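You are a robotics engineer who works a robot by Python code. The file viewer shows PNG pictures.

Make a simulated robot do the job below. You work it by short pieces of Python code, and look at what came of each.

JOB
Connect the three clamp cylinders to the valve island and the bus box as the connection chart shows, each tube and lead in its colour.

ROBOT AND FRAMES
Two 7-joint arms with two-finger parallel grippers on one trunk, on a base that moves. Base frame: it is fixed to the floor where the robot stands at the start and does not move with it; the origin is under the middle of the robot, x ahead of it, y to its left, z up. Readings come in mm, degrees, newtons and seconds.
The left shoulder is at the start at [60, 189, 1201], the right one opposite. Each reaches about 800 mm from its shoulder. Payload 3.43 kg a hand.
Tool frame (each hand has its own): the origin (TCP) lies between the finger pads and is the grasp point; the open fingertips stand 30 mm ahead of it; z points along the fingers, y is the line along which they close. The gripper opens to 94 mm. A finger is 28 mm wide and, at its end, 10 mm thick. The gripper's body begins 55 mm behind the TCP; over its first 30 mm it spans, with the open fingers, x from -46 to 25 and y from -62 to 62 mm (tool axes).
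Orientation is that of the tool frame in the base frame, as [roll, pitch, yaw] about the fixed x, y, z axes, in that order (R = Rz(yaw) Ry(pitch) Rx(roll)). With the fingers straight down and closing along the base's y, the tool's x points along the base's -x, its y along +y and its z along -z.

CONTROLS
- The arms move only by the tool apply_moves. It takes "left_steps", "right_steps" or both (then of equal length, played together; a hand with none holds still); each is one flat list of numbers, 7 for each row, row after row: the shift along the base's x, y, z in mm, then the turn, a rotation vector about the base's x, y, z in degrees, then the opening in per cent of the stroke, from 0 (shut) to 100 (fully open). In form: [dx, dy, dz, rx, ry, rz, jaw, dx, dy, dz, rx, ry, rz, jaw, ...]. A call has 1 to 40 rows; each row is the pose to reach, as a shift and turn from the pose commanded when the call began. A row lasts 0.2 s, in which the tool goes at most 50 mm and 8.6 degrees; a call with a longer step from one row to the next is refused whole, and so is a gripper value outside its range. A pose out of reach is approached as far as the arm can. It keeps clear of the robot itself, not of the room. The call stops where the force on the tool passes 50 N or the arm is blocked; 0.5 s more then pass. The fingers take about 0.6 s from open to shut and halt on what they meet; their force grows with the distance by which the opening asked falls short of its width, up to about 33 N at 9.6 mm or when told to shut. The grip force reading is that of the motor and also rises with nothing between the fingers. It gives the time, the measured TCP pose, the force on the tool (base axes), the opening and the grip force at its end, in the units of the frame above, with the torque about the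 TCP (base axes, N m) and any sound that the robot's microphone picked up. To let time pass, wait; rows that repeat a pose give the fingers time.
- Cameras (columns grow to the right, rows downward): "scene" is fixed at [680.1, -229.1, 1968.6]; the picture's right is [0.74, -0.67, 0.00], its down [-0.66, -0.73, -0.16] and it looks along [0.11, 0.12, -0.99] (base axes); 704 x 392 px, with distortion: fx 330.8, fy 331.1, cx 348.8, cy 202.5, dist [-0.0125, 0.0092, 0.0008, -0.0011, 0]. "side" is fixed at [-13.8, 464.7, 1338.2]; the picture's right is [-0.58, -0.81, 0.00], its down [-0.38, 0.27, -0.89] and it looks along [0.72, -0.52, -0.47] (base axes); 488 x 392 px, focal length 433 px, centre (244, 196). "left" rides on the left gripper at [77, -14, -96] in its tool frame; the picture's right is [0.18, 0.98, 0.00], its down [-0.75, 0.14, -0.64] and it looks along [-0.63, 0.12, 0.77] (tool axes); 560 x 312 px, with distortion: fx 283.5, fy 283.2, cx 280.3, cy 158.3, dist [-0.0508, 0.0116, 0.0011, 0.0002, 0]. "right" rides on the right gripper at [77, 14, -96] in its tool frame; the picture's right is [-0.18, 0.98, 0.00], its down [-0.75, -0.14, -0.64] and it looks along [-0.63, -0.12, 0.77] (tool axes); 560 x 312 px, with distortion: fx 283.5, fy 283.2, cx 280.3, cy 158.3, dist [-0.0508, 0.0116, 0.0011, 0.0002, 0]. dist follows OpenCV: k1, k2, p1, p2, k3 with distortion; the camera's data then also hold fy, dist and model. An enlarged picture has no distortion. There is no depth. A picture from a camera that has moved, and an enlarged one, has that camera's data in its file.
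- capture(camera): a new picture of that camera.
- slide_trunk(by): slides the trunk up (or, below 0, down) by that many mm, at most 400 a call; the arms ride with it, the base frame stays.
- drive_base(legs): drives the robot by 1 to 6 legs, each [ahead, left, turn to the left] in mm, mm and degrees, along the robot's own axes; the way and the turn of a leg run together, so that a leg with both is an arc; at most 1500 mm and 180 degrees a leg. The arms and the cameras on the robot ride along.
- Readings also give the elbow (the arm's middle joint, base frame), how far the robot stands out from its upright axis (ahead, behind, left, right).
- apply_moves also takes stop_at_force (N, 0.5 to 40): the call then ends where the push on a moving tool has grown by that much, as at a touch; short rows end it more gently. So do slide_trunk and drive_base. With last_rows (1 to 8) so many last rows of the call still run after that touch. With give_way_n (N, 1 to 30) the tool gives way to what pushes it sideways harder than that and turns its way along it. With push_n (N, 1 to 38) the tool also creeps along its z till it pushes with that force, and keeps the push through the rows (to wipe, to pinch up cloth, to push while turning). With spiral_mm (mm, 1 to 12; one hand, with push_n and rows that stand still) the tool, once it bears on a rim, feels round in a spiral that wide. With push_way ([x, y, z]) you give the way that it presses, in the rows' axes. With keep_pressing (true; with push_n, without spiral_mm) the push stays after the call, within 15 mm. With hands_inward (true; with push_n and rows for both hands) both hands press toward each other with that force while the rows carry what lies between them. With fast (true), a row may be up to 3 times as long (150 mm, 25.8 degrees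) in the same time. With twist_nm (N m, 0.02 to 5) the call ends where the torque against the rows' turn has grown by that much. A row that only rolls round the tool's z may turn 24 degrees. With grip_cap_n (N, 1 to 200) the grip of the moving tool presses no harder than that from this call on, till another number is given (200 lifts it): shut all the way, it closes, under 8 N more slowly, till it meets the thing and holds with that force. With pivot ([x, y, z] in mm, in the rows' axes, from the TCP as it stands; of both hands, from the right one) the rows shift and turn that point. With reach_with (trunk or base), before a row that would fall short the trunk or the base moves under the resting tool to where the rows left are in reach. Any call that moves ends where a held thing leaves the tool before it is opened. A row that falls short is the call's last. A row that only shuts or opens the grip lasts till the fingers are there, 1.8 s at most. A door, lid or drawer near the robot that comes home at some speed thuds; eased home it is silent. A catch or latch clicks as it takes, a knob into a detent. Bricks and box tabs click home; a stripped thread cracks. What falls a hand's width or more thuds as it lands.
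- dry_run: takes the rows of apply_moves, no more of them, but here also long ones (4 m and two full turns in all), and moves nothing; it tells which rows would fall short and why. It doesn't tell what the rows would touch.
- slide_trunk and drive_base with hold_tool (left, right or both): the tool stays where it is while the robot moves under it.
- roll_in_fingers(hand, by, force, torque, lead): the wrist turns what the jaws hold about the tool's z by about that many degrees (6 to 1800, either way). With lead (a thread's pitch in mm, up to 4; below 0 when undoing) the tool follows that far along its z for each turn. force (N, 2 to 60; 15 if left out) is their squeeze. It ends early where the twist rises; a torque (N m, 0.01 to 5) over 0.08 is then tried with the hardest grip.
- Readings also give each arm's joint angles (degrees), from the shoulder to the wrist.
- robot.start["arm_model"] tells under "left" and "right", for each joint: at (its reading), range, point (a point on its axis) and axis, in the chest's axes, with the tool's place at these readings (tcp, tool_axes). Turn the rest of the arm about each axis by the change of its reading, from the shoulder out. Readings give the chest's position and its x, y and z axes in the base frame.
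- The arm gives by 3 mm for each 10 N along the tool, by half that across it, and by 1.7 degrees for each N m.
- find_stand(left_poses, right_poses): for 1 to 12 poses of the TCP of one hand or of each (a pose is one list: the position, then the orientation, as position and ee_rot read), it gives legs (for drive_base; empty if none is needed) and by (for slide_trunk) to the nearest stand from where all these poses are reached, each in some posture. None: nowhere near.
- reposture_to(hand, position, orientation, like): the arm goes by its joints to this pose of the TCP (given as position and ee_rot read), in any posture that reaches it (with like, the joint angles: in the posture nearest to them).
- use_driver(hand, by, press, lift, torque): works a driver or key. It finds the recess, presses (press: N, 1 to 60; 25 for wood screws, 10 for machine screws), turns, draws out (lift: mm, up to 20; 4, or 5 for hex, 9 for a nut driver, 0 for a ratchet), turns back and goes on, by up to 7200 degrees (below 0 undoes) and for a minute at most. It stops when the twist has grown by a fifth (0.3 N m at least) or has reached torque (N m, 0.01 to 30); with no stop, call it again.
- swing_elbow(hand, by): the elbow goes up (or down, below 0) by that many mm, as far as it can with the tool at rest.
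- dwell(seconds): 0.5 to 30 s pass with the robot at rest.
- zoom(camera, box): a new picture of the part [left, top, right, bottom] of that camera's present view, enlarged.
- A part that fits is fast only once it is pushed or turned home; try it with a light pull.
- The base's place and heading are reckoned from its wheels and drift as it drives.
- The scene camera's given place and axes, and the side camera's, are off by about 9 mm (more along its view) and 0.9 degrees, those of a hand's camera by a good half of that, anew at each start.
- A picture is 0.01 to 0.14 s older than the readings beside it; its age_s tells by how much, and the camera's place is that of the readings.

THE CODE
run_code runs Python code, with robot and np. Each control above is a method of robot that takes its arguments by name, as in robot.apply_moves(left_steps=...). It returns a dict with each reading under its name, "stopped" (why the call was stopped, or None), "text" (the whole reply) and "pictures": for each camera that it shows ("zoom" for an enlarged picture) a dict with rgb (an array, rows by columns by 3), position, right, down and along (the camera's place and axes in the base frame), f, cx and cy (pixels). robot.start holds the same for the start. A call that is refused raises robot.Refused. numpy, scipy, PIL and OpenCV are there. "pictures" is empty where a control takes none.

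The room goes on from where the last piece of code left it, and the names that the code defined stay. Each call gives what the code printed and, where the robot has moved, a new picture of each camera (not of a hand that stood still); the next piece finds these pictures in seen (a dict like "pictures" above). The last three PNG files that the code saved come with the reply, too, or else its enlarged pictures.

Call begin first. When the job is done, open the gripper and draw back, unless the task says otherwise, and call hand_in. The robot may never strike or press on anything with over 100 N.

Request:
begin()

```text
The code runs in /workdir/runs/start0.
time: 0.0
left_position: [439.2, 148.4, 1145.0]
left_ee_rot: [180.0, -0.2, 180.0]
left_contact_force: [0.8, -0.1, 0.6]
left_moment: [0.0, 0.0, -0.01]
left_gripper_width: 94.4
left_grip_force: 0.0
left_joint angles: [-6.1, 17.2, 6.4, 103.2, 0.0, 53.2, 6.1]
left_elbow: [200.7, 172.7, 1487.4]
right_position: [354.7, -215.5, 1084.4]
right_ee_rot: [180.0, -0.1, 180.0]
right_contact_force: [-0.7, -0.1, -0.4]
right_moment: [-0.01, 0.0, 0.01]
right_gripper_width: 93.9
right_grip_force: 0.1
right_joint angles: [5.0, 6.4, 16.2, 122.6, 0.0, 34.7, -5.0]
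right_elbow: [168.9, -200.9, 1491.6]
trunk travel left (down, up): [-773.0, 217.0]
robot x, y, heading: [-3.4, -0.8, -0.2]
stands out: [485.0, 230.0, 261.0, 276.0]
chest position: [1.6, 0.2, 1200.6]
chest axes: [[1.0, 0.0, -0.0013], [0.0, 1.0, 0.0002], [0.0013, -0.0002, 1.0]]
at 0 s; pictures: scene, right, left, side
```

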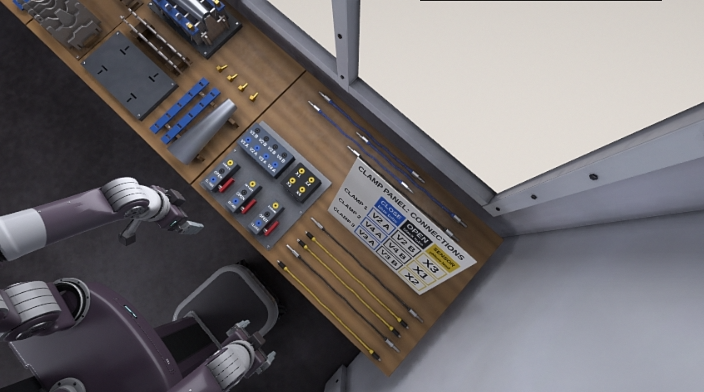

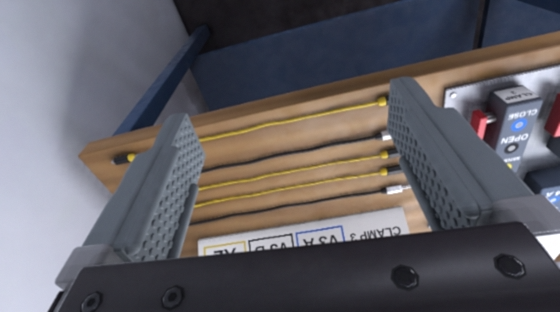

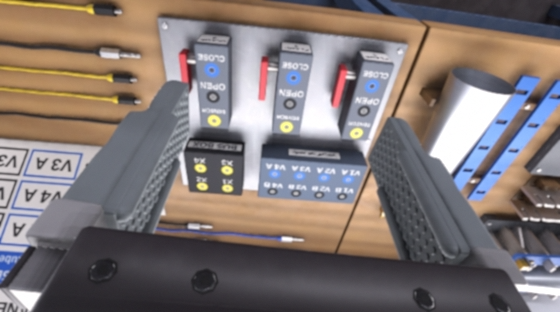

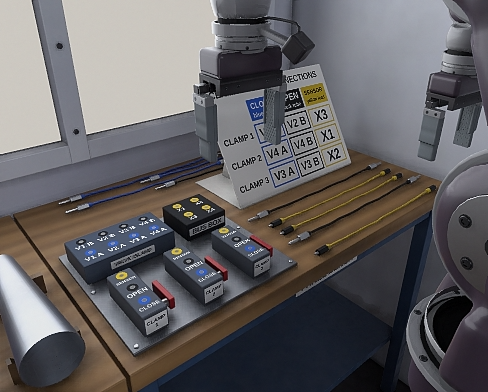

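```python
from PIL import Image
import cv2
print(robot.start.keys())
for k,v in robot.start['pictures'].items():
    print(k, {a:(b if a!='rgb' else b.shape) for a,b in v.items()})
print(robot.start['arm_model'])
def save(p,n):
    Image.fromarray(p['rgb']).save(n)
z=robot.zoom(camera='scene',box=[320,140,490,300]); save(z['pictures']['zoom'],'a.png')
print({a:(b if a!='rgb' else b.shape) for a,b in z['pictures']['zoom'].items()})
z=robot.zoom(camera='scene',box=[190,110,350,260]); save(z['pictures']['zoom'],'b.png')
z=robot.zoom(camera='side',box=[50,180,310,370]); save(z['pictures']['zoom'],'c.png')
```

```text
dict_keys(['stopped', 'text', 'time', 'left_position', 'left_ee_rot', 'left_contact_force', 'left_moment', 'left_gripper_width', 'left_grip_force', 'left_joint angles', 'left_elbow', 'right_position', 'right_ee_rot', 'right_contact_force', 'right_moment', 'right_gripper_width', 'right_grip_force', 'right_joint angles', 'right_elbow', 'trunk travel left (down, up)', 'robot x, y, heading', 'stands out', 'chest position', 'chest axes', 'pictures', 'arm_model'])
scene {'position': array([ 680.1, -229.1, 1968.6]), 'right': array([ 0.7405, -0.672 ,  0.    ]), 'down': array([-0.663 , -0.7306, -0.1629]), 'along': array([ 0.1095,  0.1207, -0.9866]), 'f': 330.8, 'cx': 348.8, 'cy': 202.5, 'fy': 331.1, 'dist': array([-0.0125,  0.0092,  0.0008, -0.0011,  0.    ]), 'model': 'radial', 'age_s': 0.095, 'rgb': (392, 704, 3)}
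right {'position': array([ 277.6, -201.6, 1179.3]), 'right': array([ 1.837e-01,  9.830e-01, -1.000e-04]), 'down': array([ 0.7549, -0.141 ,  0.6405]), 'along': array([ 0.6295, -0.1178, -0.768 ]), 'f': 283.5, 'cx': 280.3, 'cy': 158.3, 'fy': 283.2, 'dist': array([-0.0508,  0.0116,  0.0011,  0.0002,  0.    ]), 'model': 'radial', 'age_s': 0.043, 'rgb': (312, 560, 3)}
left {'position': array([ 362.7,  133.2, 1241.3]), 'right': array([-1.832e-01,  9.831e-01,  3.000e-04]), 'down': array([0.7543, 0.1403, 0.6414]), 'along': array([ 0.6305,  0.1178, -0.7672]), 'f': 283.5, 'cx': 280.3, 'cy': 158.3, 'fy': 283.2, 'dist': array([-0.0508,  0.0116,  0.0011,  0.0002,  0.    ]), 'model': 'radial', 'age_s': 0.044, 'rgb': (312, 560, 3)}
side {'position': array([ -13.8,  464.7, 1338.2]), 'right': array([-0.5838, -0.8119,  0.    ]), 'down': array([-0.378 ,  0.2718, -0.885 ]), 'along': array([ 0.7185, -0.5167, -0.4656]), 'f': 432.6, 'cx': 244.0, 'cy': 196.0, 'age_s': 0.121, 'rgb': (392, 488, 3)}
{'left': {'at': [-6.07, 17.16, 6.42, 103.24, -0.01, 53.16, 6.08], 'range': [[-129.0, 129.0], [-18.0, 155.0], [-26.0, 95.0], [2.0, 147.0], [-164.0, 164.0], [-115.0, 55.0], [-172.0, 172.0]], 'point': [[58.6, 189.0, -99.6], [58.5, 189.0, 0.4], [104.8, 184.1, 152.2], [199.4, 174.1, 284.0], [289.0, 164.5, 260.0], [435.6, 148.9, 149.9], [435.7, 148.9, 79.9]], 'axis': [[-0.0013, 0.0002, 1.0], [0.1058, 0.9944, 0.0], [0.1058, 0.9944, 0.0], [0.1058, 0.9944, 0.0], [-0.7968, 0.0848, 0.5982], [0.1059, 0.9944, 0.0001], [-0.0016, 0.0001, 1.0]], 'slides': [False, False, False, False, False, False, False], 'tcp': [435.9, 148.9, -55.1], 'tool_axes': [[-1.0, 0.0, -0.0016], [0.0, 1.0, -0.0001], [0.0016, -0.0001, -1.0]]}, 'right': {'at': [4.96, 6.43, 16.24, 122.62, 0.0, 34.7, -4.96], 'range': [[-129.0, 129.0], [-18.0, 155.0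], [-26.0, 95.0], [2.0, 147.0], [-164.0, 164.0], [-115.0, 55.0], [-172.0, 172.0]], 'point': [[58.6, -188.6, -99.5], [58.5, -188.6, 0.5], [76.0, -190.1, 158.3], [168.6, -198.2, 291.6], [246.2, -204.9, 240.3], [350.7, -214.0, 89.2], [350.8, -214.0, 19.2]], 'axis': [[0.0013, -0.0002, -1.0], [0.0864, 0.9963, -0.0001], [0.0864, 0.9963, -0.0001], [0.0864, 0.9963, -0.0001], [0.5683, -0.0493, -0.8213], [0.0864, 0.9963, -0.0001], [0.0015, -0.0002, -1.0]], 'slides': [False, False, False, False, False, False, False], 'tcp': [351.0, -214.0, -115.8], 'tool_axes': [[-1.0, -0.0001, -0.0015], [-0.0001, 1.0, -0.0002], [0.0015, -0.0002, -1.0]]}}
{'position': array([ 680.1, -229.1, 1968.6]), 'right': array([ 0.7405, -0.672 ,  0.    ]), 'down': array([-0.663 , -0.7306, -0.1629]), 'along': array([ 0.1095,  0.1207, -0.9866]), 'f': 805.4, 'cx': 214.4, 'cy': 152.5, 'age_s': 0.095, 'rgb': (390, 704, 3)}
at 0 s; pictures: a.png, b.png, c.png
```

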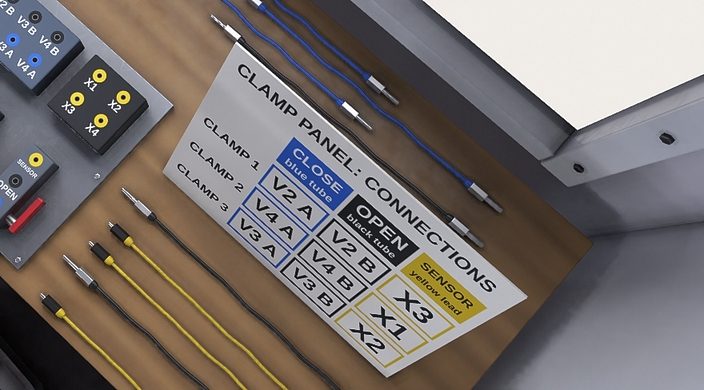

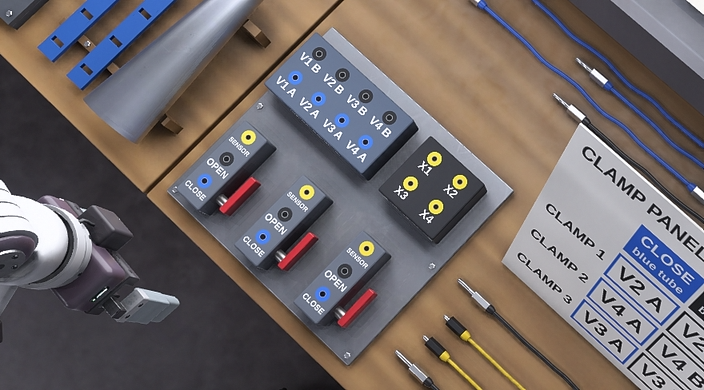

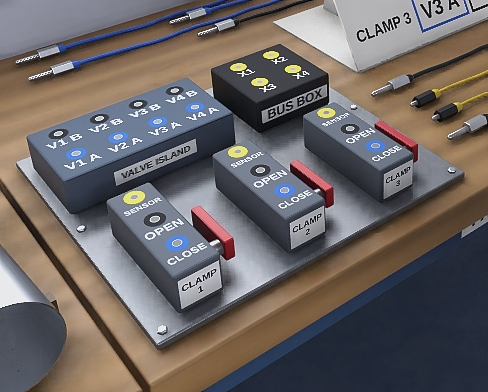

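```python
z=robot.zoom(camera='scene',box=[260,200,440,380]); save(z['pictures']['zoom'],'a.png')
z=robot.zoom(camera='scene',box=[295,80,485,240]); save(z['pictures']['zoom'],'b.png')
z=robot.zoom(camera='side',box=[280,240,380,310]); save(z['pictures']['zoom'],'c.png')
```

```text
at 0 s; pictures: a.png, b.png, c.png
```

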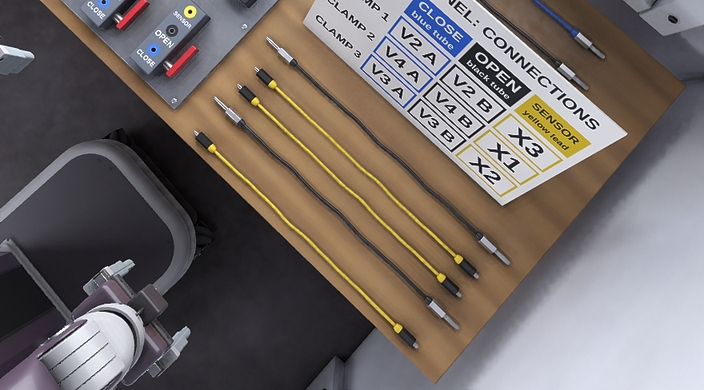

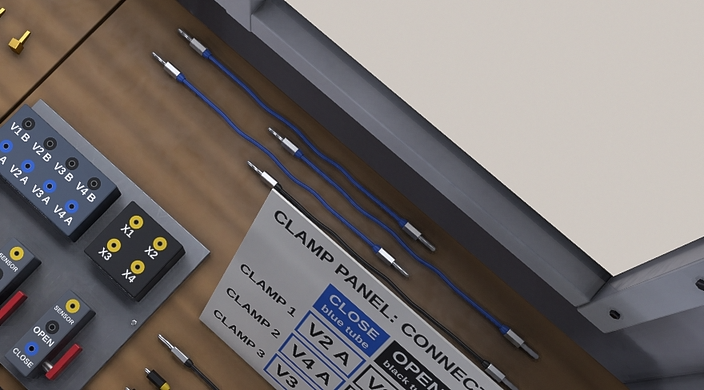

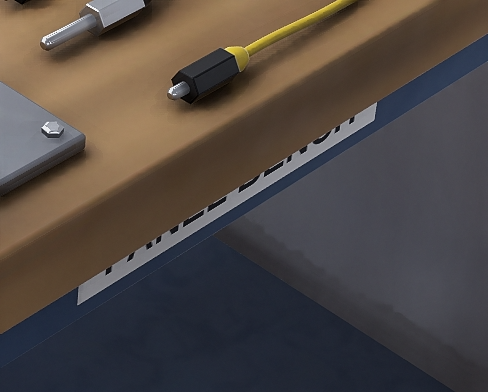

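```python
import time
from scipy.spatial.transform import Rotation as Rot
np.set_printoptions(precision=1,suppress=True,linewidth=160)
def K_of(p): return np.array([[p['f'],0,p['cx']],[0,p.get('fy',p['f']),p['cy']],[0,0,1.]])
def Rc_of(p): return np.array([p['right'],p['down'],p['along']]).T
def ray(p,uv):
    d=p.get('dist'); 
    if d is None: x=np.array([(uv[0]-p['cx'])/p['f'],(uv[1]-p['cy'])/p.get('fy',p['f'])])
    else: x=cv2.undistortPoints(np.array([[uv]],float),K_of(p),np.array(d,float))[0,0]
    v=Rc_of(p)@np.array([x[0],x[1],1.]); return np.array(p['position'],float),v/np.linalg.norm(v)
def proj(p,X):
    X=np.atleast_2d(np.array(X,float)); c=(X-p['position'])@Rc_of(p)
    d=p.get('dist'); d=np.zeros(5) if d is None else np.array(d,float)
    return cv2.projectPoints(c,np.zeros(3),np.zeros(3),K_of(p),d)[0][:,0]
def onz(p,uv,z):
    o,v=ray(p,uv); return o+v*(z-o[2])/v[2]
def tri(obs):
    A=np.zeros((3,3));b=np.zeros(3);rs=[]
    for p,uv in obs:
        o,v=ray(p,uv);M=np.eye(3)-np.outer(v,v);A+=M;b+=M@o;rs.append((o,M))
    X=np.linalg.solve(A,b);return X,[round(float(np.linalg.norm(M@(X-o))),1) for o,M in rs]
zs=robot.zoom(camera='scene',box=[190,110,350,260])['pictures']['zoom']
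zd=robot.zoom(camera='side',box=[50,180,310,370])['pictures']['zoom']
pts={'C1c':((204,181),(177,243)),'C1o':((227,159),(154,218)),'C1s':((249,137),(134,197)),
'C2c':((262,237),(285,190)),'C2o':((285,214),(260,170)),'C2s':((307,192),(238,152)),
'C3c':((323,294),(376,146)),'C3o':((344,271),(351,129)),'C3s':((366,248),(328,113)),
'V1A':((295,77),(76,153)),'V2A':((318,99),(119,137)),'V3A':((342,120),(159,121)),'V4A':((366,142),(196,107)),
'V1B':((319,54),(59,133)),'V2B':((342,75),(100,119)),'V3B':((366,96),(139,104)),'V4B':((390,118),(175,91)),
'X1':((434,159),(239,67)),'X2':((459,182),(271,55)),'X3':((410,184),(260,82)),'X4':((435,207),(293,69)),
'scrFL':((174,189),(163,329)),'scrBL':((260,106),(82,229)),'scrFR':((346,355),(447,172))}
P0={}
for k,(a,b) in pts.items():
    X,e=tri([(zs,a),(zd,b)]);P0[k]=X;print(k,X,e)
sc=robot.start['pictures']['scene']
for n,uv in dict(y1a=(278,262),y1b=(380,360),k1a=(287,245),k1b=(399,351),y2a=(298,239),y2b=(400,335),y3a=(306,232),y3b=(408,327),k2a=(311,218),k2b=(423,322),
  k3a=(348,146),k3b=(451,236),b1a=(308,101),b1b=(418,193),b2a=(357,132),b2b=(466,227),b3a=(320,92),b3b=(424,182),
  tabFR=(390,375),tabBR=(503,237),ch1=(327,207),ch2=(419,295)).items():
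    print(n,onz(sc,uv,P0['scrFL'][2]-5))
```

```text
C1c [513.8 279.1 866.5] [2.7, 2.7]
C1o [555.  282.1 867.3] [3.1, 3.1]
C1s [595.  285.6 866.8] [2.4, 2.4]
C2c [522.8 168.1 867.6] [1.4, 1.4]
C2o [564.1 171.7 867.3] [1.3, 1.3]
C2s [603.8 174.9 867.1] [1.0, 1.0]
C3c [533.   56.7 866.7] [0.1, 0.1]
C3o [572.   60.8 868. ] [0.4, 0.4]
C3s [612.   64.  868.5] [1.1, 1.1]
V1A [692.6 307.3 869.3] [1.8, 1.8]
V2A [695.6 262.5 869.2] [1.3, 1.3]
V3A [700.3 217.8 869.6] [0.5, 0.5]
V4A [704.4 173.5 868.9] [0.4, 0.4]
V1B [736.9 310.2 870.2] [1.7, 1.7]
V2B [740.7 266.6 869.1] [1.0, 1.0]
V3B [745.3 221.8 869.6] [0.5, 0.5]
V4B [749.4 177.6 868.7] [0.7, 0.7]
X1 [755.3  94.6 870.3] [0.4, 0.4]
X2 [759.1  49.  870.5] [0.5, 0.5]
X3 [710.3  90.9 869.6] [0.2, 0.2]
X4 [714.1  45.  870.1] [0.4, 0.4]
scrFL [470.2 316.1 825.8] [2.3, 2.3]
scrBL [630.7 328.8 825.9] [2.1, 2.1]
scrFR [499.3 -13.7 824. ] [1.5, 1.5]
y1a [490.2 -78.6 820.8]
y1b [ 533.2 -543.   820.8]
k1a [550.4 -55.4 820.8]
k1b [ 598.3 -564.7  820.8]
y2a [591.8 -65.3 820.8]
y2b [ 635.1 -530.7  820.8]
y3a [628.1 -65.7 820.8]
y3b [ 672.2 -530.3  820.8]
k2a [673.  -40.6 820.8]
k2b [ 720.1 -552.5  820.8]
k3a [944.6  66.7 820.8]
k3b [ 990.9 -413.7  820.8]
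b1a [951.8 295.4 820.8]
b1b [1011.7 -228.   820.8]
b2a [1004.8   84.1  820.8]
b2b [1051.8 -426.9  820.8]
b3a [1008.6  292.4  820.8]
b3b [1055.3 -213.8  820.8]
tabFR [ 526.  -598.4  820.8]
tabBR [1122.5 -537.9  820.8]
ch1 [740.1 -49.1 820.8]
ch2 [ 770.8 -481.   820.8]
at 0 s; pictures: 008_zoom.png, 009_zoom.png
```

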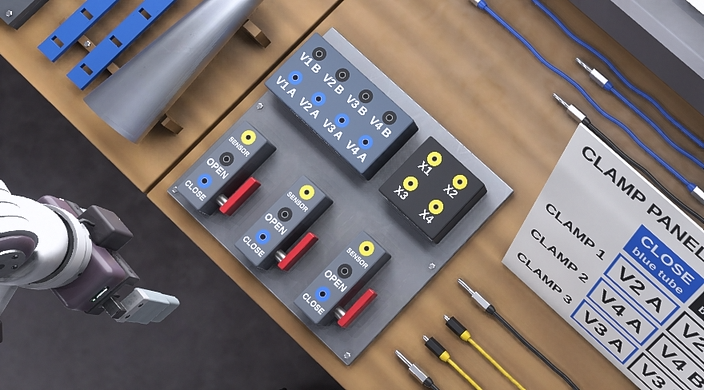

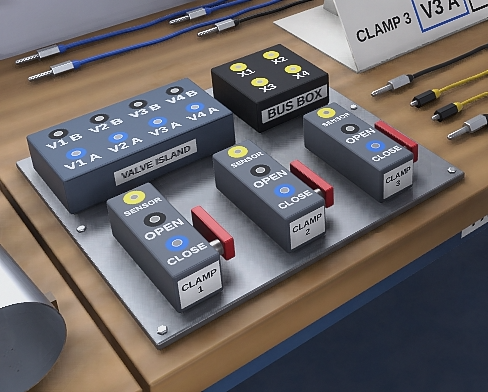

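```python
AM=robot.start['arm_model']
def Rof(e): return Rot.from_euler('xyz',e,degrees=True).as_matrix()
def Eof(R): return Rot.from_matrix(R).as_euler('xyz',degrees=True)
def rv(v): return Rot.from_rotvec(np.radians(np.array(v,float))).as_matrix()
def unit(v): v=np.array(v,float); return v/np.linalg.norm(v)
def fk_chest(h,q,full=False):
    m=AM[h]; R=np.eye(3); t=np.zeros(3); pts=[];axs=[]
    for i in range(7):
        a=unit(m['axis'][i]);p=np.array(m['point'][i])
        pts.append(R@p+t);axs.append(R@a)
        Ri=rv(a*(q[i]-m['at'][i]))
        t=t+R@(p-Ri@p); R=R@Ri
    T=R@np.array(m['tcp'])+t; Rt=R@np.array(m['tool_axes']).T
    return (T,Rt,np.array(pts),np.array(axs)) if full else (T,Rt)
for zz in (150,250,350):
    print(zz,[onz(sc,uv,zz) for uv in [(235,266),(278,303),(258,282)]])
def Rtool(z,x):
    z=unit(z);x=np.array(x,float);x=unit(x-z*(x@z));return np.array([x,np.cross(z,x),z]).T
def Rpick(hdeg,al=55):
    h=np.array([np.cos(np.radians(hdeg)),np.sin(np.radians(hdeg)),0]);a=np.radians(al)
    return Rtool(h*np.sin(a)+np.array([0,0,-np.cos(a)]),[0,0,1])
for pos,hd in (([955,240,840],95),([1010,240,840],95),([490,-120,840],95),([530,-500,840],-85),([700,-500,840],-85)):
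    for h in('left','right'):
        r=robot.find_stand(**{h+'_poses':[pos+list(Eof(Rpick(hd)))]})
        print(pos,h,r['text'] if isinstance(r,dict) else r)
z=robot.zoom(camera='scene',box=[130,220,400,392]); a=z['pictures']['zoom']['rgb']; Image.fromarray((255*(a/255.)**0.5).astype(np.uint8)).save('a.png')
z=robot.zoom(camera='side',box=[220,200,488,392]); a=z['pictures']['zoom']['rgb']; Image.fromarray((255*(a/255.)**0.5).astype(np.uint8)).save('b.png')
z=robot.zoom(camera='side',box=[225,195,325,265]); save(z['pictures']['zoom'],'c.png')
```

```text
150 [array([193.3, 149.3, 150. ]), array([ 240.8, -154.2,  150. ]), array([231.6,   0.9, 150. ])]
250 [array([220.1, 128.5, 250. ]), array([ 265. , -158.3,  250. ]), array([256.3, -11.8, 250. ])]
350 [array([246.9, 107.7, 350. ]), array([ 289.1, -162.4,  350. ]), array([280.9, -24.4, 350. ])]
[955, 240, 840] left legs: None
by: None
[955, 240, 840] right legs: None
by: None
[1010, 240, 840] left legs: None
by: None
[1010, 240, 840] right legs: None
by: None
[490, -120, 840] left legs: [[150.0, -225.0, 0.0]]
by: 0.0
[490, -120, 840] right legs: []
by: -100.0
[530, -500, 840] left legs: [[225.0, -225.0, 0.0]]
by: 0.0
[530, -500, 840] right legs: [[75.0, 0.0, 0.0]]
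by: 0.0
[700, -500, 840] left legs: [[225.0, -300.0, 0.0]]
by: -100.0
[700, -500, 840] right legs: [[225.0, -75.0, 0.0]]
by: 0.0
at 0 s; pictures: scene, side, a.png, b.png, c.png
```

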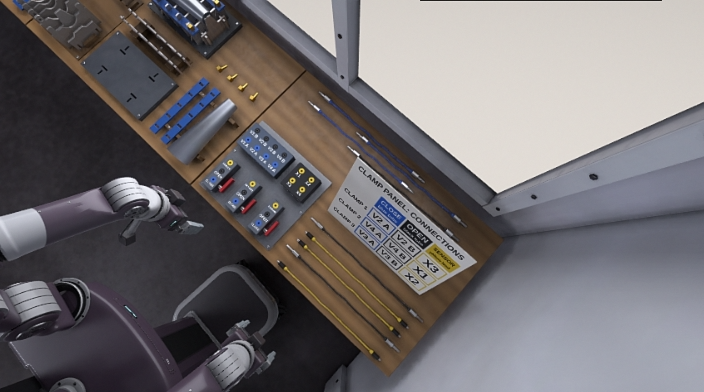

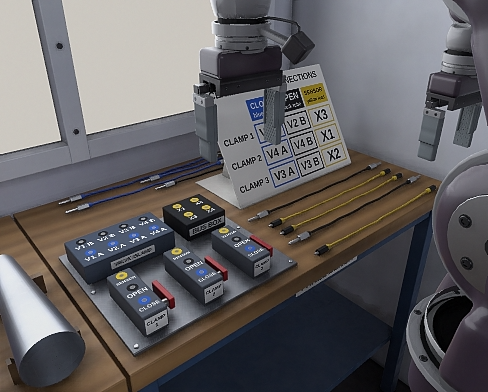

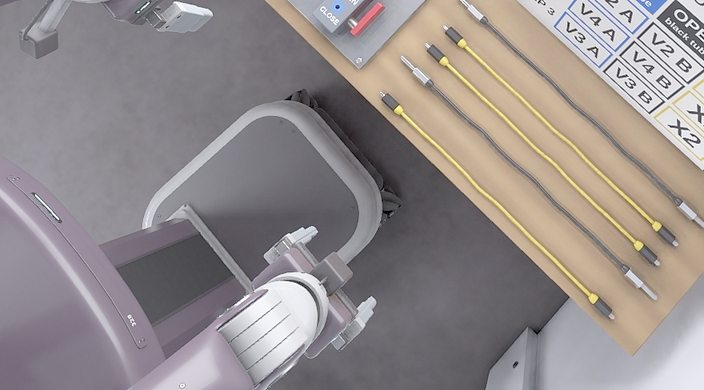

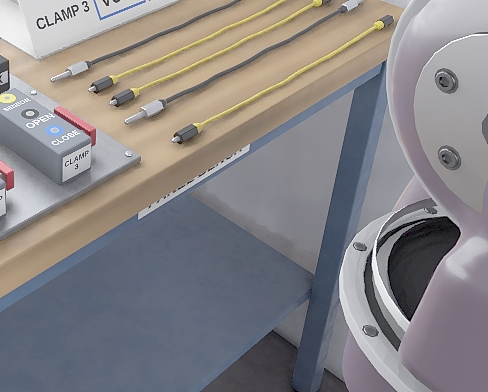

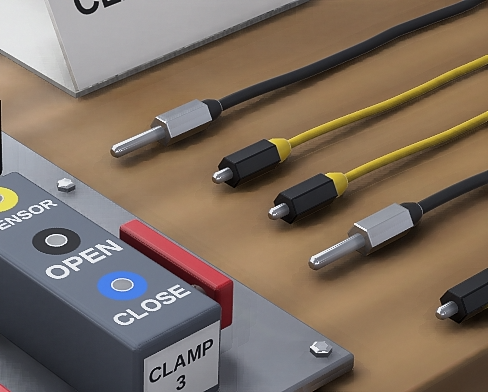

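```python
from scipy.optimize import least_squares
ST=dict(robot.start); JAW={'left':100.,'right':100.}
def upd(r):
    for k,v in r.items():
        if k not in('pictures',): ST[k]=v
    return r
def pose(h): return np.array(ST[h+'_position'],float),Rof(ST[h+'_ee_rot'])
def rep(h=None):
    for hh in ([h] if h else ['left','right']):
        print(hh,'p',np.array(ST[hh+'_position']),'e',np.array(ST[hh+'_ee_rot']),'F',np.array(ST[hh+'_contact_force']),'w',ST[hh+'_gripper_width'],'gf',ST[hh+'_grip_force'],'q',np.array(ST[hh+'_joint angles']), 'STOP '+str(ST['stopped']) if ST['stopped'] else '')
def rows_to(h,p,R,jaw=None,v=40.,w=7.5,n=None,ease=True):
    p0,R0=pose(h); p=p0 if p is None else np.array(p,float); R=R0 if R is None else R
    d=p-p0; a=np.degrees(Rot.from_matrix(R@R0.T).as_rotvec())
    if n is None: n=int(max(1,np.ceil(np.linalg.norm(d)/v),np.ceil(np.linalg.norm(a)/w)))
    j=JAW[h] if jaw is None else jaw
    return [list(d*(i+1)/n)+list(a*(i+1)/n)+[j] for i in range(n)]
def flat(rows): return [float(x) for r in rows for x in r]
def move(h,p=None,R=None,jaw=None,v=40.,w=7.5,hold=0,**kw):
    rows=rows_to(h,p,R,jaw,v,w)
    rows+= [rows[-1]]*hold
    if len(rows)>40:
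        p0,R0=pose(h); r_=rows[len(rows)//2]
        r=move(h,p0+np.array(r_[:3]),rv(r_[3:6])@R0,jaw,v,w,**kw)
        if r['stopped']: return r
        return move(h,p,R,jaw,v,w,hold,**kw)
    r=upd(robot.apply_moves(**{h+'_steps':flat(rows)},**kw))
    if jaw is not None: JAW[h]=jaw
    if r['stopped']: print('STOPPED',h,r['stopped'])
    return r
def shift(h,d,**kw): return move(h,pose(h)[0]+np.array(d,float),None,**kw)
def dry(h,p,R):
    r=robot.dry_run(**{h+'_steps':flat(rows_to(h,p,R,v=50,w=8.5)[:40])}); return r['text']
def cap(c):
    r=robot.capture(camera=c); p=r['pictures'][c]
    if c in('left','right'): p['tcp']=pose(c)
    return p
def zoom(c,box):
    p=robot.zoom(camera=c,box=[int(round(b)) for b in box])['pictures']['zoom']
    if c in('left','right'): p['tcp']=pose(c)
    return p
r=upd(robot.drive_base(legs=[[100,0,5]]));print(r['text'])
RD=np.diag([-1.,1,-1])
```

```text
time: 1.8
left_position: [524.8, 190.4, 1144.5]
left_ee_rot: [179.9, -0.1, -175.0]
left_contact_force: [-0.2, 0.4, -0.3]
left_moment: [-0.02, -0.02, -0.01]
left_gripper_width: 94.4
left_grip_force: 0.0
left_joint angles: [-6.1, 17.0, 6.4, 103.4, 0.0, 53.2, 6.1]
left_elbow: [284.2, 193.4, 1486.4]
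right_position: [471.2, -178.7, 1083.7]
right_ee_rot: [-180.0, -0.2, -175.0]
right_contact_force: [0.0, -0.7, 0.3]
right_moment: [0.0, -0.02, 0.01]
right_gripper_width: 93.9
right_grip_force: 0.0
right_joint angles: [5.0, 6.3, 16.2, 122.7, 0.0, 34.7, -5.0]
right_elbow: [284.9, -181.9, 1492.5]
trunk travel left (down, up): [-773.0, 217.0]
robot x, y, heading: [97.7, 5.9, 5.0]
stands out: [484.0, 244.0, 261.0, 276.0]
chest position: [101.0, 3.3, 1201.1]
chest axes: [[0.9963, 0.0864, -0.0012], [-0.0864, 0.9963, 0.0002], [0.0012, 0.0, 1.0]]
at 2 s; pictures: scene, right, left, side
```

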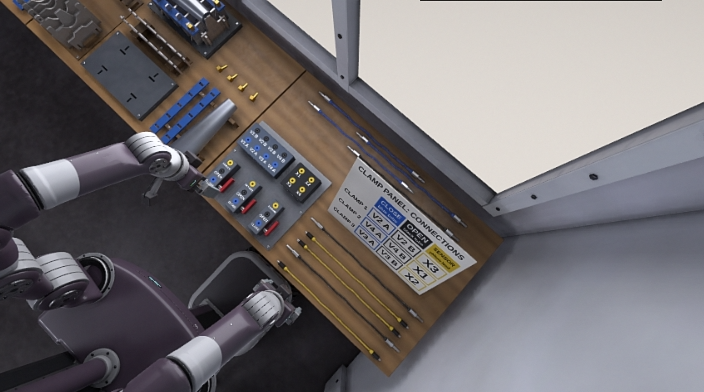

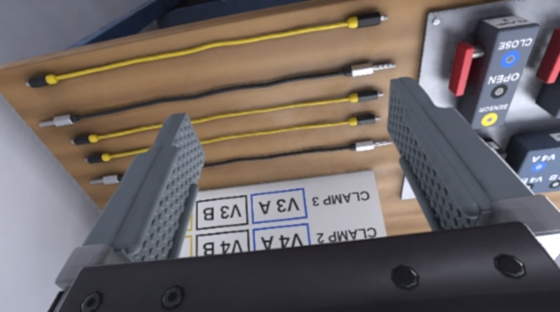

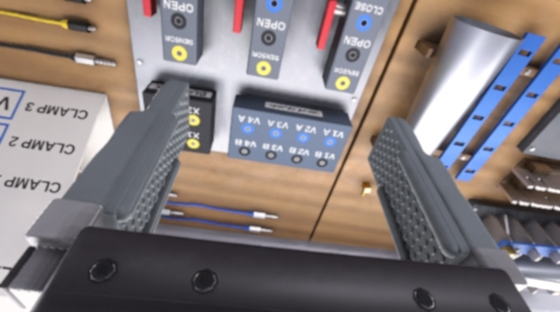

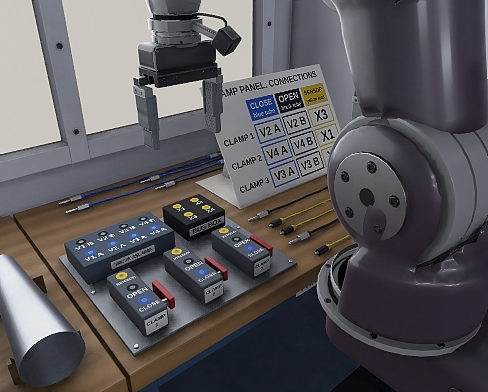

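```python
def chest(): return np.array(ST['chest position'],float),np.array(ST['chest axes'],float).T
def fk(h,q,ch=None):
    c,A=ch or chest(); T,R=fk_chest(h,q); return c+A@T,A@R
for h in('left','right'):
    T,R=fk(h,ST[h+'_joint angles']);print(T,pose(h)[0],Eof(R))
RNG=np.array(AM['left']['range'],float)
def ik(h,p,R,q0,ch=None,it=60,marg=2):
    c,A=ch or chest(); pc=A.T@(np.array(p,float)-c); Rc=A.T@R; q=np.array(q0,float)
    lo,hi=RNG[:,0]+marg,RNG[:,1]-marg
    for _ in range(it):
        T,Rt,P,Ax=fk_chest(h,q,True)
        e=np.r_[(pc-T)/200,Rot.from_matrix(Rc@Rt.T).as_rotvec()]
        if np.linalg.norm(e)<1e-3: return q,True
        J=np.vstack([np.cross(Ax,T-P).T/200,Ax.T]); free=np.ones(7)
        for k in range(3):
            Jf=J*free; dq=np.degrees(Jf.T@np.linalg.solve(Jf@Jf.T+2e-3*np.eye(6),e))
            bad=((q<=lo+1e-6)&(dq<0))|((q>=hi-1e-6)&(dq>0))
            if not bad.any(): break
            free[bad]=0
        dq*=min(1,20/max(1e-9,abs(dq).max())); q=np.clip(q+dq,lo,hi)
    return q,False
def iks(h,p,R,ch=None,n=14,seed=0):
    rs=np.random.RandomState(seed);out=[]
    for i in range(n):
        q0=[0,rs.uniform(0,70),rs.uniform(0,50),rs.uniform(40,120),rs.uniform(-150,150),rs.uniform(-90,45),rs.uniform(-150,150)]
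        q,ok=ik(h,p,R,q0,ch)
        if ok: out.append(q)
    return out
CAL={'left':[],'right':[]}
def Rd(yaw=0,pitch=0,roll=0):
    # fingers down; pitch>0 leans the fingers ahead, roll>0 to the left
    return rv([0,0,yaw])@rv([roll,0,0])@rv([0,-pitch,0])@RD
for p,R in [([560,170,1060],Rd(5,0)),([600,230,1020],Rd(-20,10)),([600,120,1020],Rd(30,10)),([560,170,1020],Rd(5,25)),([680,170,1040],Rd(5,-5)),([640,260,1020],Rd(-70,10)),([620,170,1020],Rd(-40,20))]:
    r=move('left',p,R,hold=2); rep('left'); CAL['left'].append(cap('left'))
def sheet(ims,n,cols=3):
    ims=[i['rgb'] if isinstance(i,dict) else i for i in ims]
    H=max(i.shape[0] for i in ims);W=max(i.shape[1] for i in ims);rws=(len(ims)+cols-1)//cols
    S=np.zeros((H*rws,W*min(cols,len(ims)),3),np.uint8)
    for k,i in enumerate(ims): S[(k//cols)*H:(k//cols)*H+i.shape[0],(k%cols)*W:(k%cols)*W+i.shape[1]]=i
    Image.fromarray(S).save(n)
sheet(CAL['left'],'a.png')
```

```text
[ 521.5  189.1 1146. ] [ 524.8  190.4 1144.5] [-180.    0. -175.]
[ 468.9 -179.8 1085.4] [ 471.2 -178.7 1083.7] [-180.     0.1 -175. ]
left p [ 559.7  170.2 1060. ] e [ 179.9   -0.1 -175. ] F [ 1.  -0.3 -0.6] w 94.4 gf 0.0 q [-8.9 29.  10.7 97.4  0.  42.9  8.9] 
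left p [ 598.3  230.1 1022.5] e [179.9  10.  159.9] F [-0.6  0.3 -0.2] w 94.4 gf 0.0 q [  1.1  33.4  14.   94.5   8.9  29.4 -33.7] 
left p [ 601.2  117.8 1018.7] e [-179.7   10.2 -149.8] F [-0.8 -0.9 -0.2] w 94.4 gf 0.0 q [-17.7  35.3  14.2  91.  -12.9  32.3  53.5] 
left p [ 560.7  170.  1020.6] e [-180.    24.8 -175.2] F [ 1.  -0.3  0.1] w 94.4 gf 0.0 q [-10.8  10.4  40.5 101.3 -53.3   5.6  62.9] 
left p [ 659.6  169.2 1034. ] e [ 179.9   -0.1 -175.2] F [ 0.4 -0.2  0.1] w 94.4 gf 0.0 q [ -8.   58.7 -12.7  79.2  -0.1  54.7   7.9] 
left p [ 640.   262.3 1020.8] e [-179.8   10.1  110.2] F [ 0.  -0.5 -0.5] w 94.4 gf 0.0 q [  6.7  54.3  -8.1  85.7  13.7  47.4 -90.7] 
left p [ 620.5  170.7 1019.4] e [179.8  19.9 140.2] F [0.2 0.  0.8] w 94.4 gf 0.2 q [ -2.6  42.4  -1.6 104.2  34.6  23.5 -72.6]
at 15 s; pictures: scene, left, side, a.png
```

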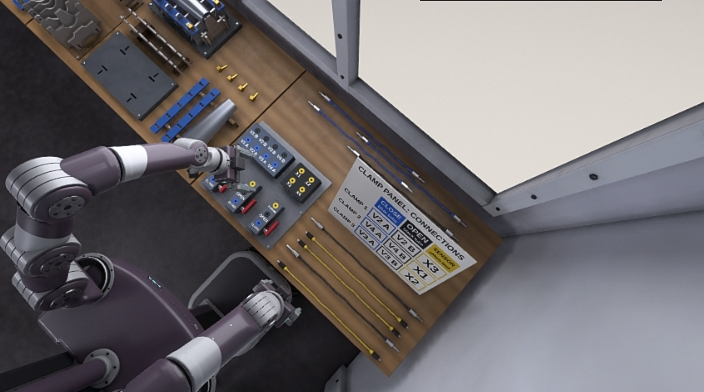

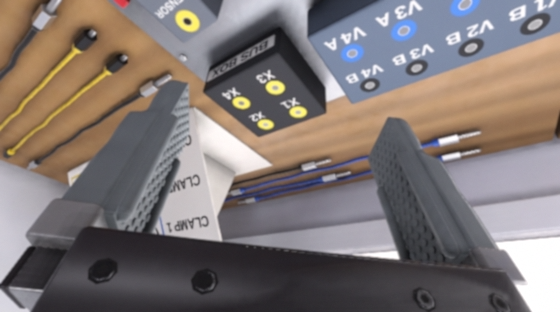

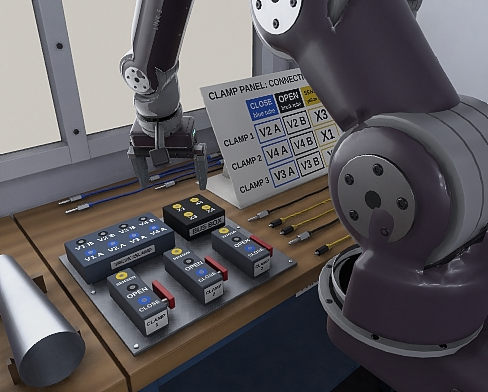

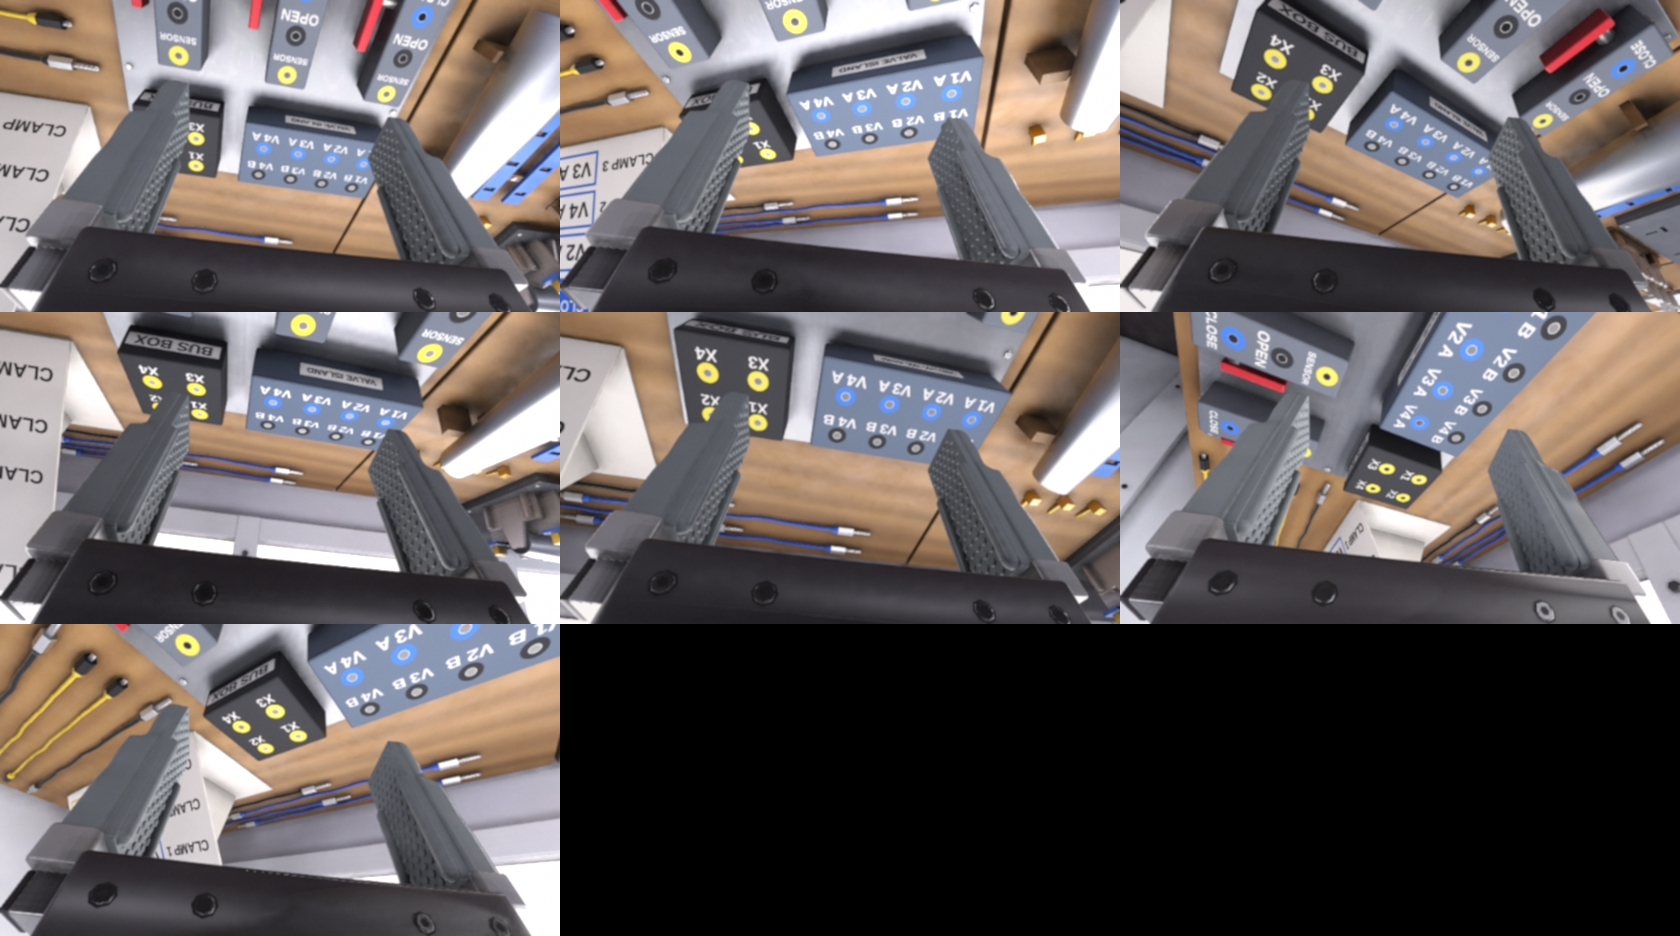

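```python
for p,R in [([500,200,1020],Rd(5,5)),([470,170,1000],Rd(-30,10)),([560,280,1000],Rd(-85,5)),([590,240,1030],Rd(-110,0)),([480,260,1020],Rd(20,0)),([520,130,1020],Rd(60,0))]:
    r=move('left',p,R,hold=2); rep('left'); CAL['left'].append(cap('left'))
move('left',[430,420,1120],Rd(5,0))
for p,R in [([470,50,1040],Rd(20,5)),([540,80,1030],Rd(40,10)),([590,60,1020],Rd(80,10)),([560,100,1000],Rd(100,0)),([520,90,1020],Rd(5,15)),([480,110,1000],Rd(-25,5)),([580,90,1020],Rd(40,20)),([470,30,990],Rd(55,15))]:
    r=move('right',p,R,hold=2); rep('right'); CAL['right'].append(cap('right'))
sheet(CAL['left'][7:],'a.png');sheet(CAL['right'],'b.png')
```

```text
left p [ 500.8  199.7 1020.5] e [-179.8    4.9 -175.1] F [-0.3 -0.2 -0.2] w 94.4 gf 0.1 q [ -4.8  30.8  -0.1 124.4  -0.5  19.8   5.2] 
left p [ 469.4  170.2 1000. ] e [179.9   9.9 149.7] F [0.1 0.3 0. ] w 94.4 gf 0.0 q [ -6.9  22.8  14.4 126.8  32.7   8.5 -60.4] 
left p [ 558.9  278.5 1001.3] e [-179.8    5.3   95.1] F [-0.5 -0.2  0.9] w 94.4 gf 0.0 q [   8.7   39.5    7.5   97.8    8.9   36.5 -105.8] 
left p [ 590.8  240.2 1029.3] e [179.9   0.   70. ] F [ 0.2 -0.4 -0.6] w 94.4 gf 0.1 q [   0.6   40.     4.8   92.7    0.    42.4 -115.6] 
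left p [ 481.1  261.6 1020.8] e [ 179.9   -0.1 -159.6] F [-0.5 -0.1  0.6] w 94.4 gf 0.1 q [  5.8  23.1  14.8 115.   -0.2  27.1   9.8] 
left p [ 518.3  129.3 1019.6] e [ 179.9    0.  -120.4] F [-0.8 -0.3  0. ] w 94.4 gf 0.0 q [-15.3  28.5  13.1 106.5   0.   32.   70. ] 
right p [ 469.3   49.6 1041.2] e [ 179.9    5.1 -160.2] F [ 0.  -0.4  0.9] w 93.9 gf 0.0 q [-33.8  19.5  18.4 109.5  -3.3  27.7  21.8] 
right p [ 539.3   79.  1029.6] e [-179.7    9.8 -139.7] F [0.3 0.  0.2] w 93.9 gf 0.1 q [-30.1  29.6  16.1  96.8   1.4  27.6  -6.2] 
right p [ 591.5   61.4 1019.4] e [ 179.7   10.5 -100.1] F [-0.5 -0.4 -0.1] w 93.9 gf 0.0 q [-21.3  38.   14.4  84.6  14.3  37.8 -64.7] 
right p [ 560.1   97.5 1000.1] e [-179.9   -0.2  -80.2] F [0.4 0.4 0.1] w 93.9 gf 0.1 q [-31.   42.8  13.   80.4  -0.3  43.6 -63.7] 
right p [ 519.3   93.4 1019.4] e [-180.    15.  -174.8] F [0.2 0.5 0.1] w 93.9 gf 0.0 q [-37.7  24.6  25.4  95.3 -22.5  24.3  57.1] 
right p [ 480.   109.8 1001.4] e [-179.7    4.8  154.8] F [-0.7 -0.3 -0.7] w 93.9 gf 0.0 q [-40.9  29.5  24.3  90.5  -8.2  34.6  77.8] 
right p [ 581.    89.8 1020.9] e [ 179.9   20.  -139.7] F [0.6 0.2 0.1] w 93.9 gf 0.0 q [-27.5  29.1  23.2  90.7   9.2  17.2 -16.1] 
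right p [469.5  29.8 988.4] e [-179.8   15.3 -125.1] F [ 0.4 -0.6 -0.3] w 93.9 gf 0.0 q [-27.2   7.4  46.9 102.9  34.1  10.4 -55.6]
at 46 s; pictures: scene, right, left, side, a.png, b.png
```

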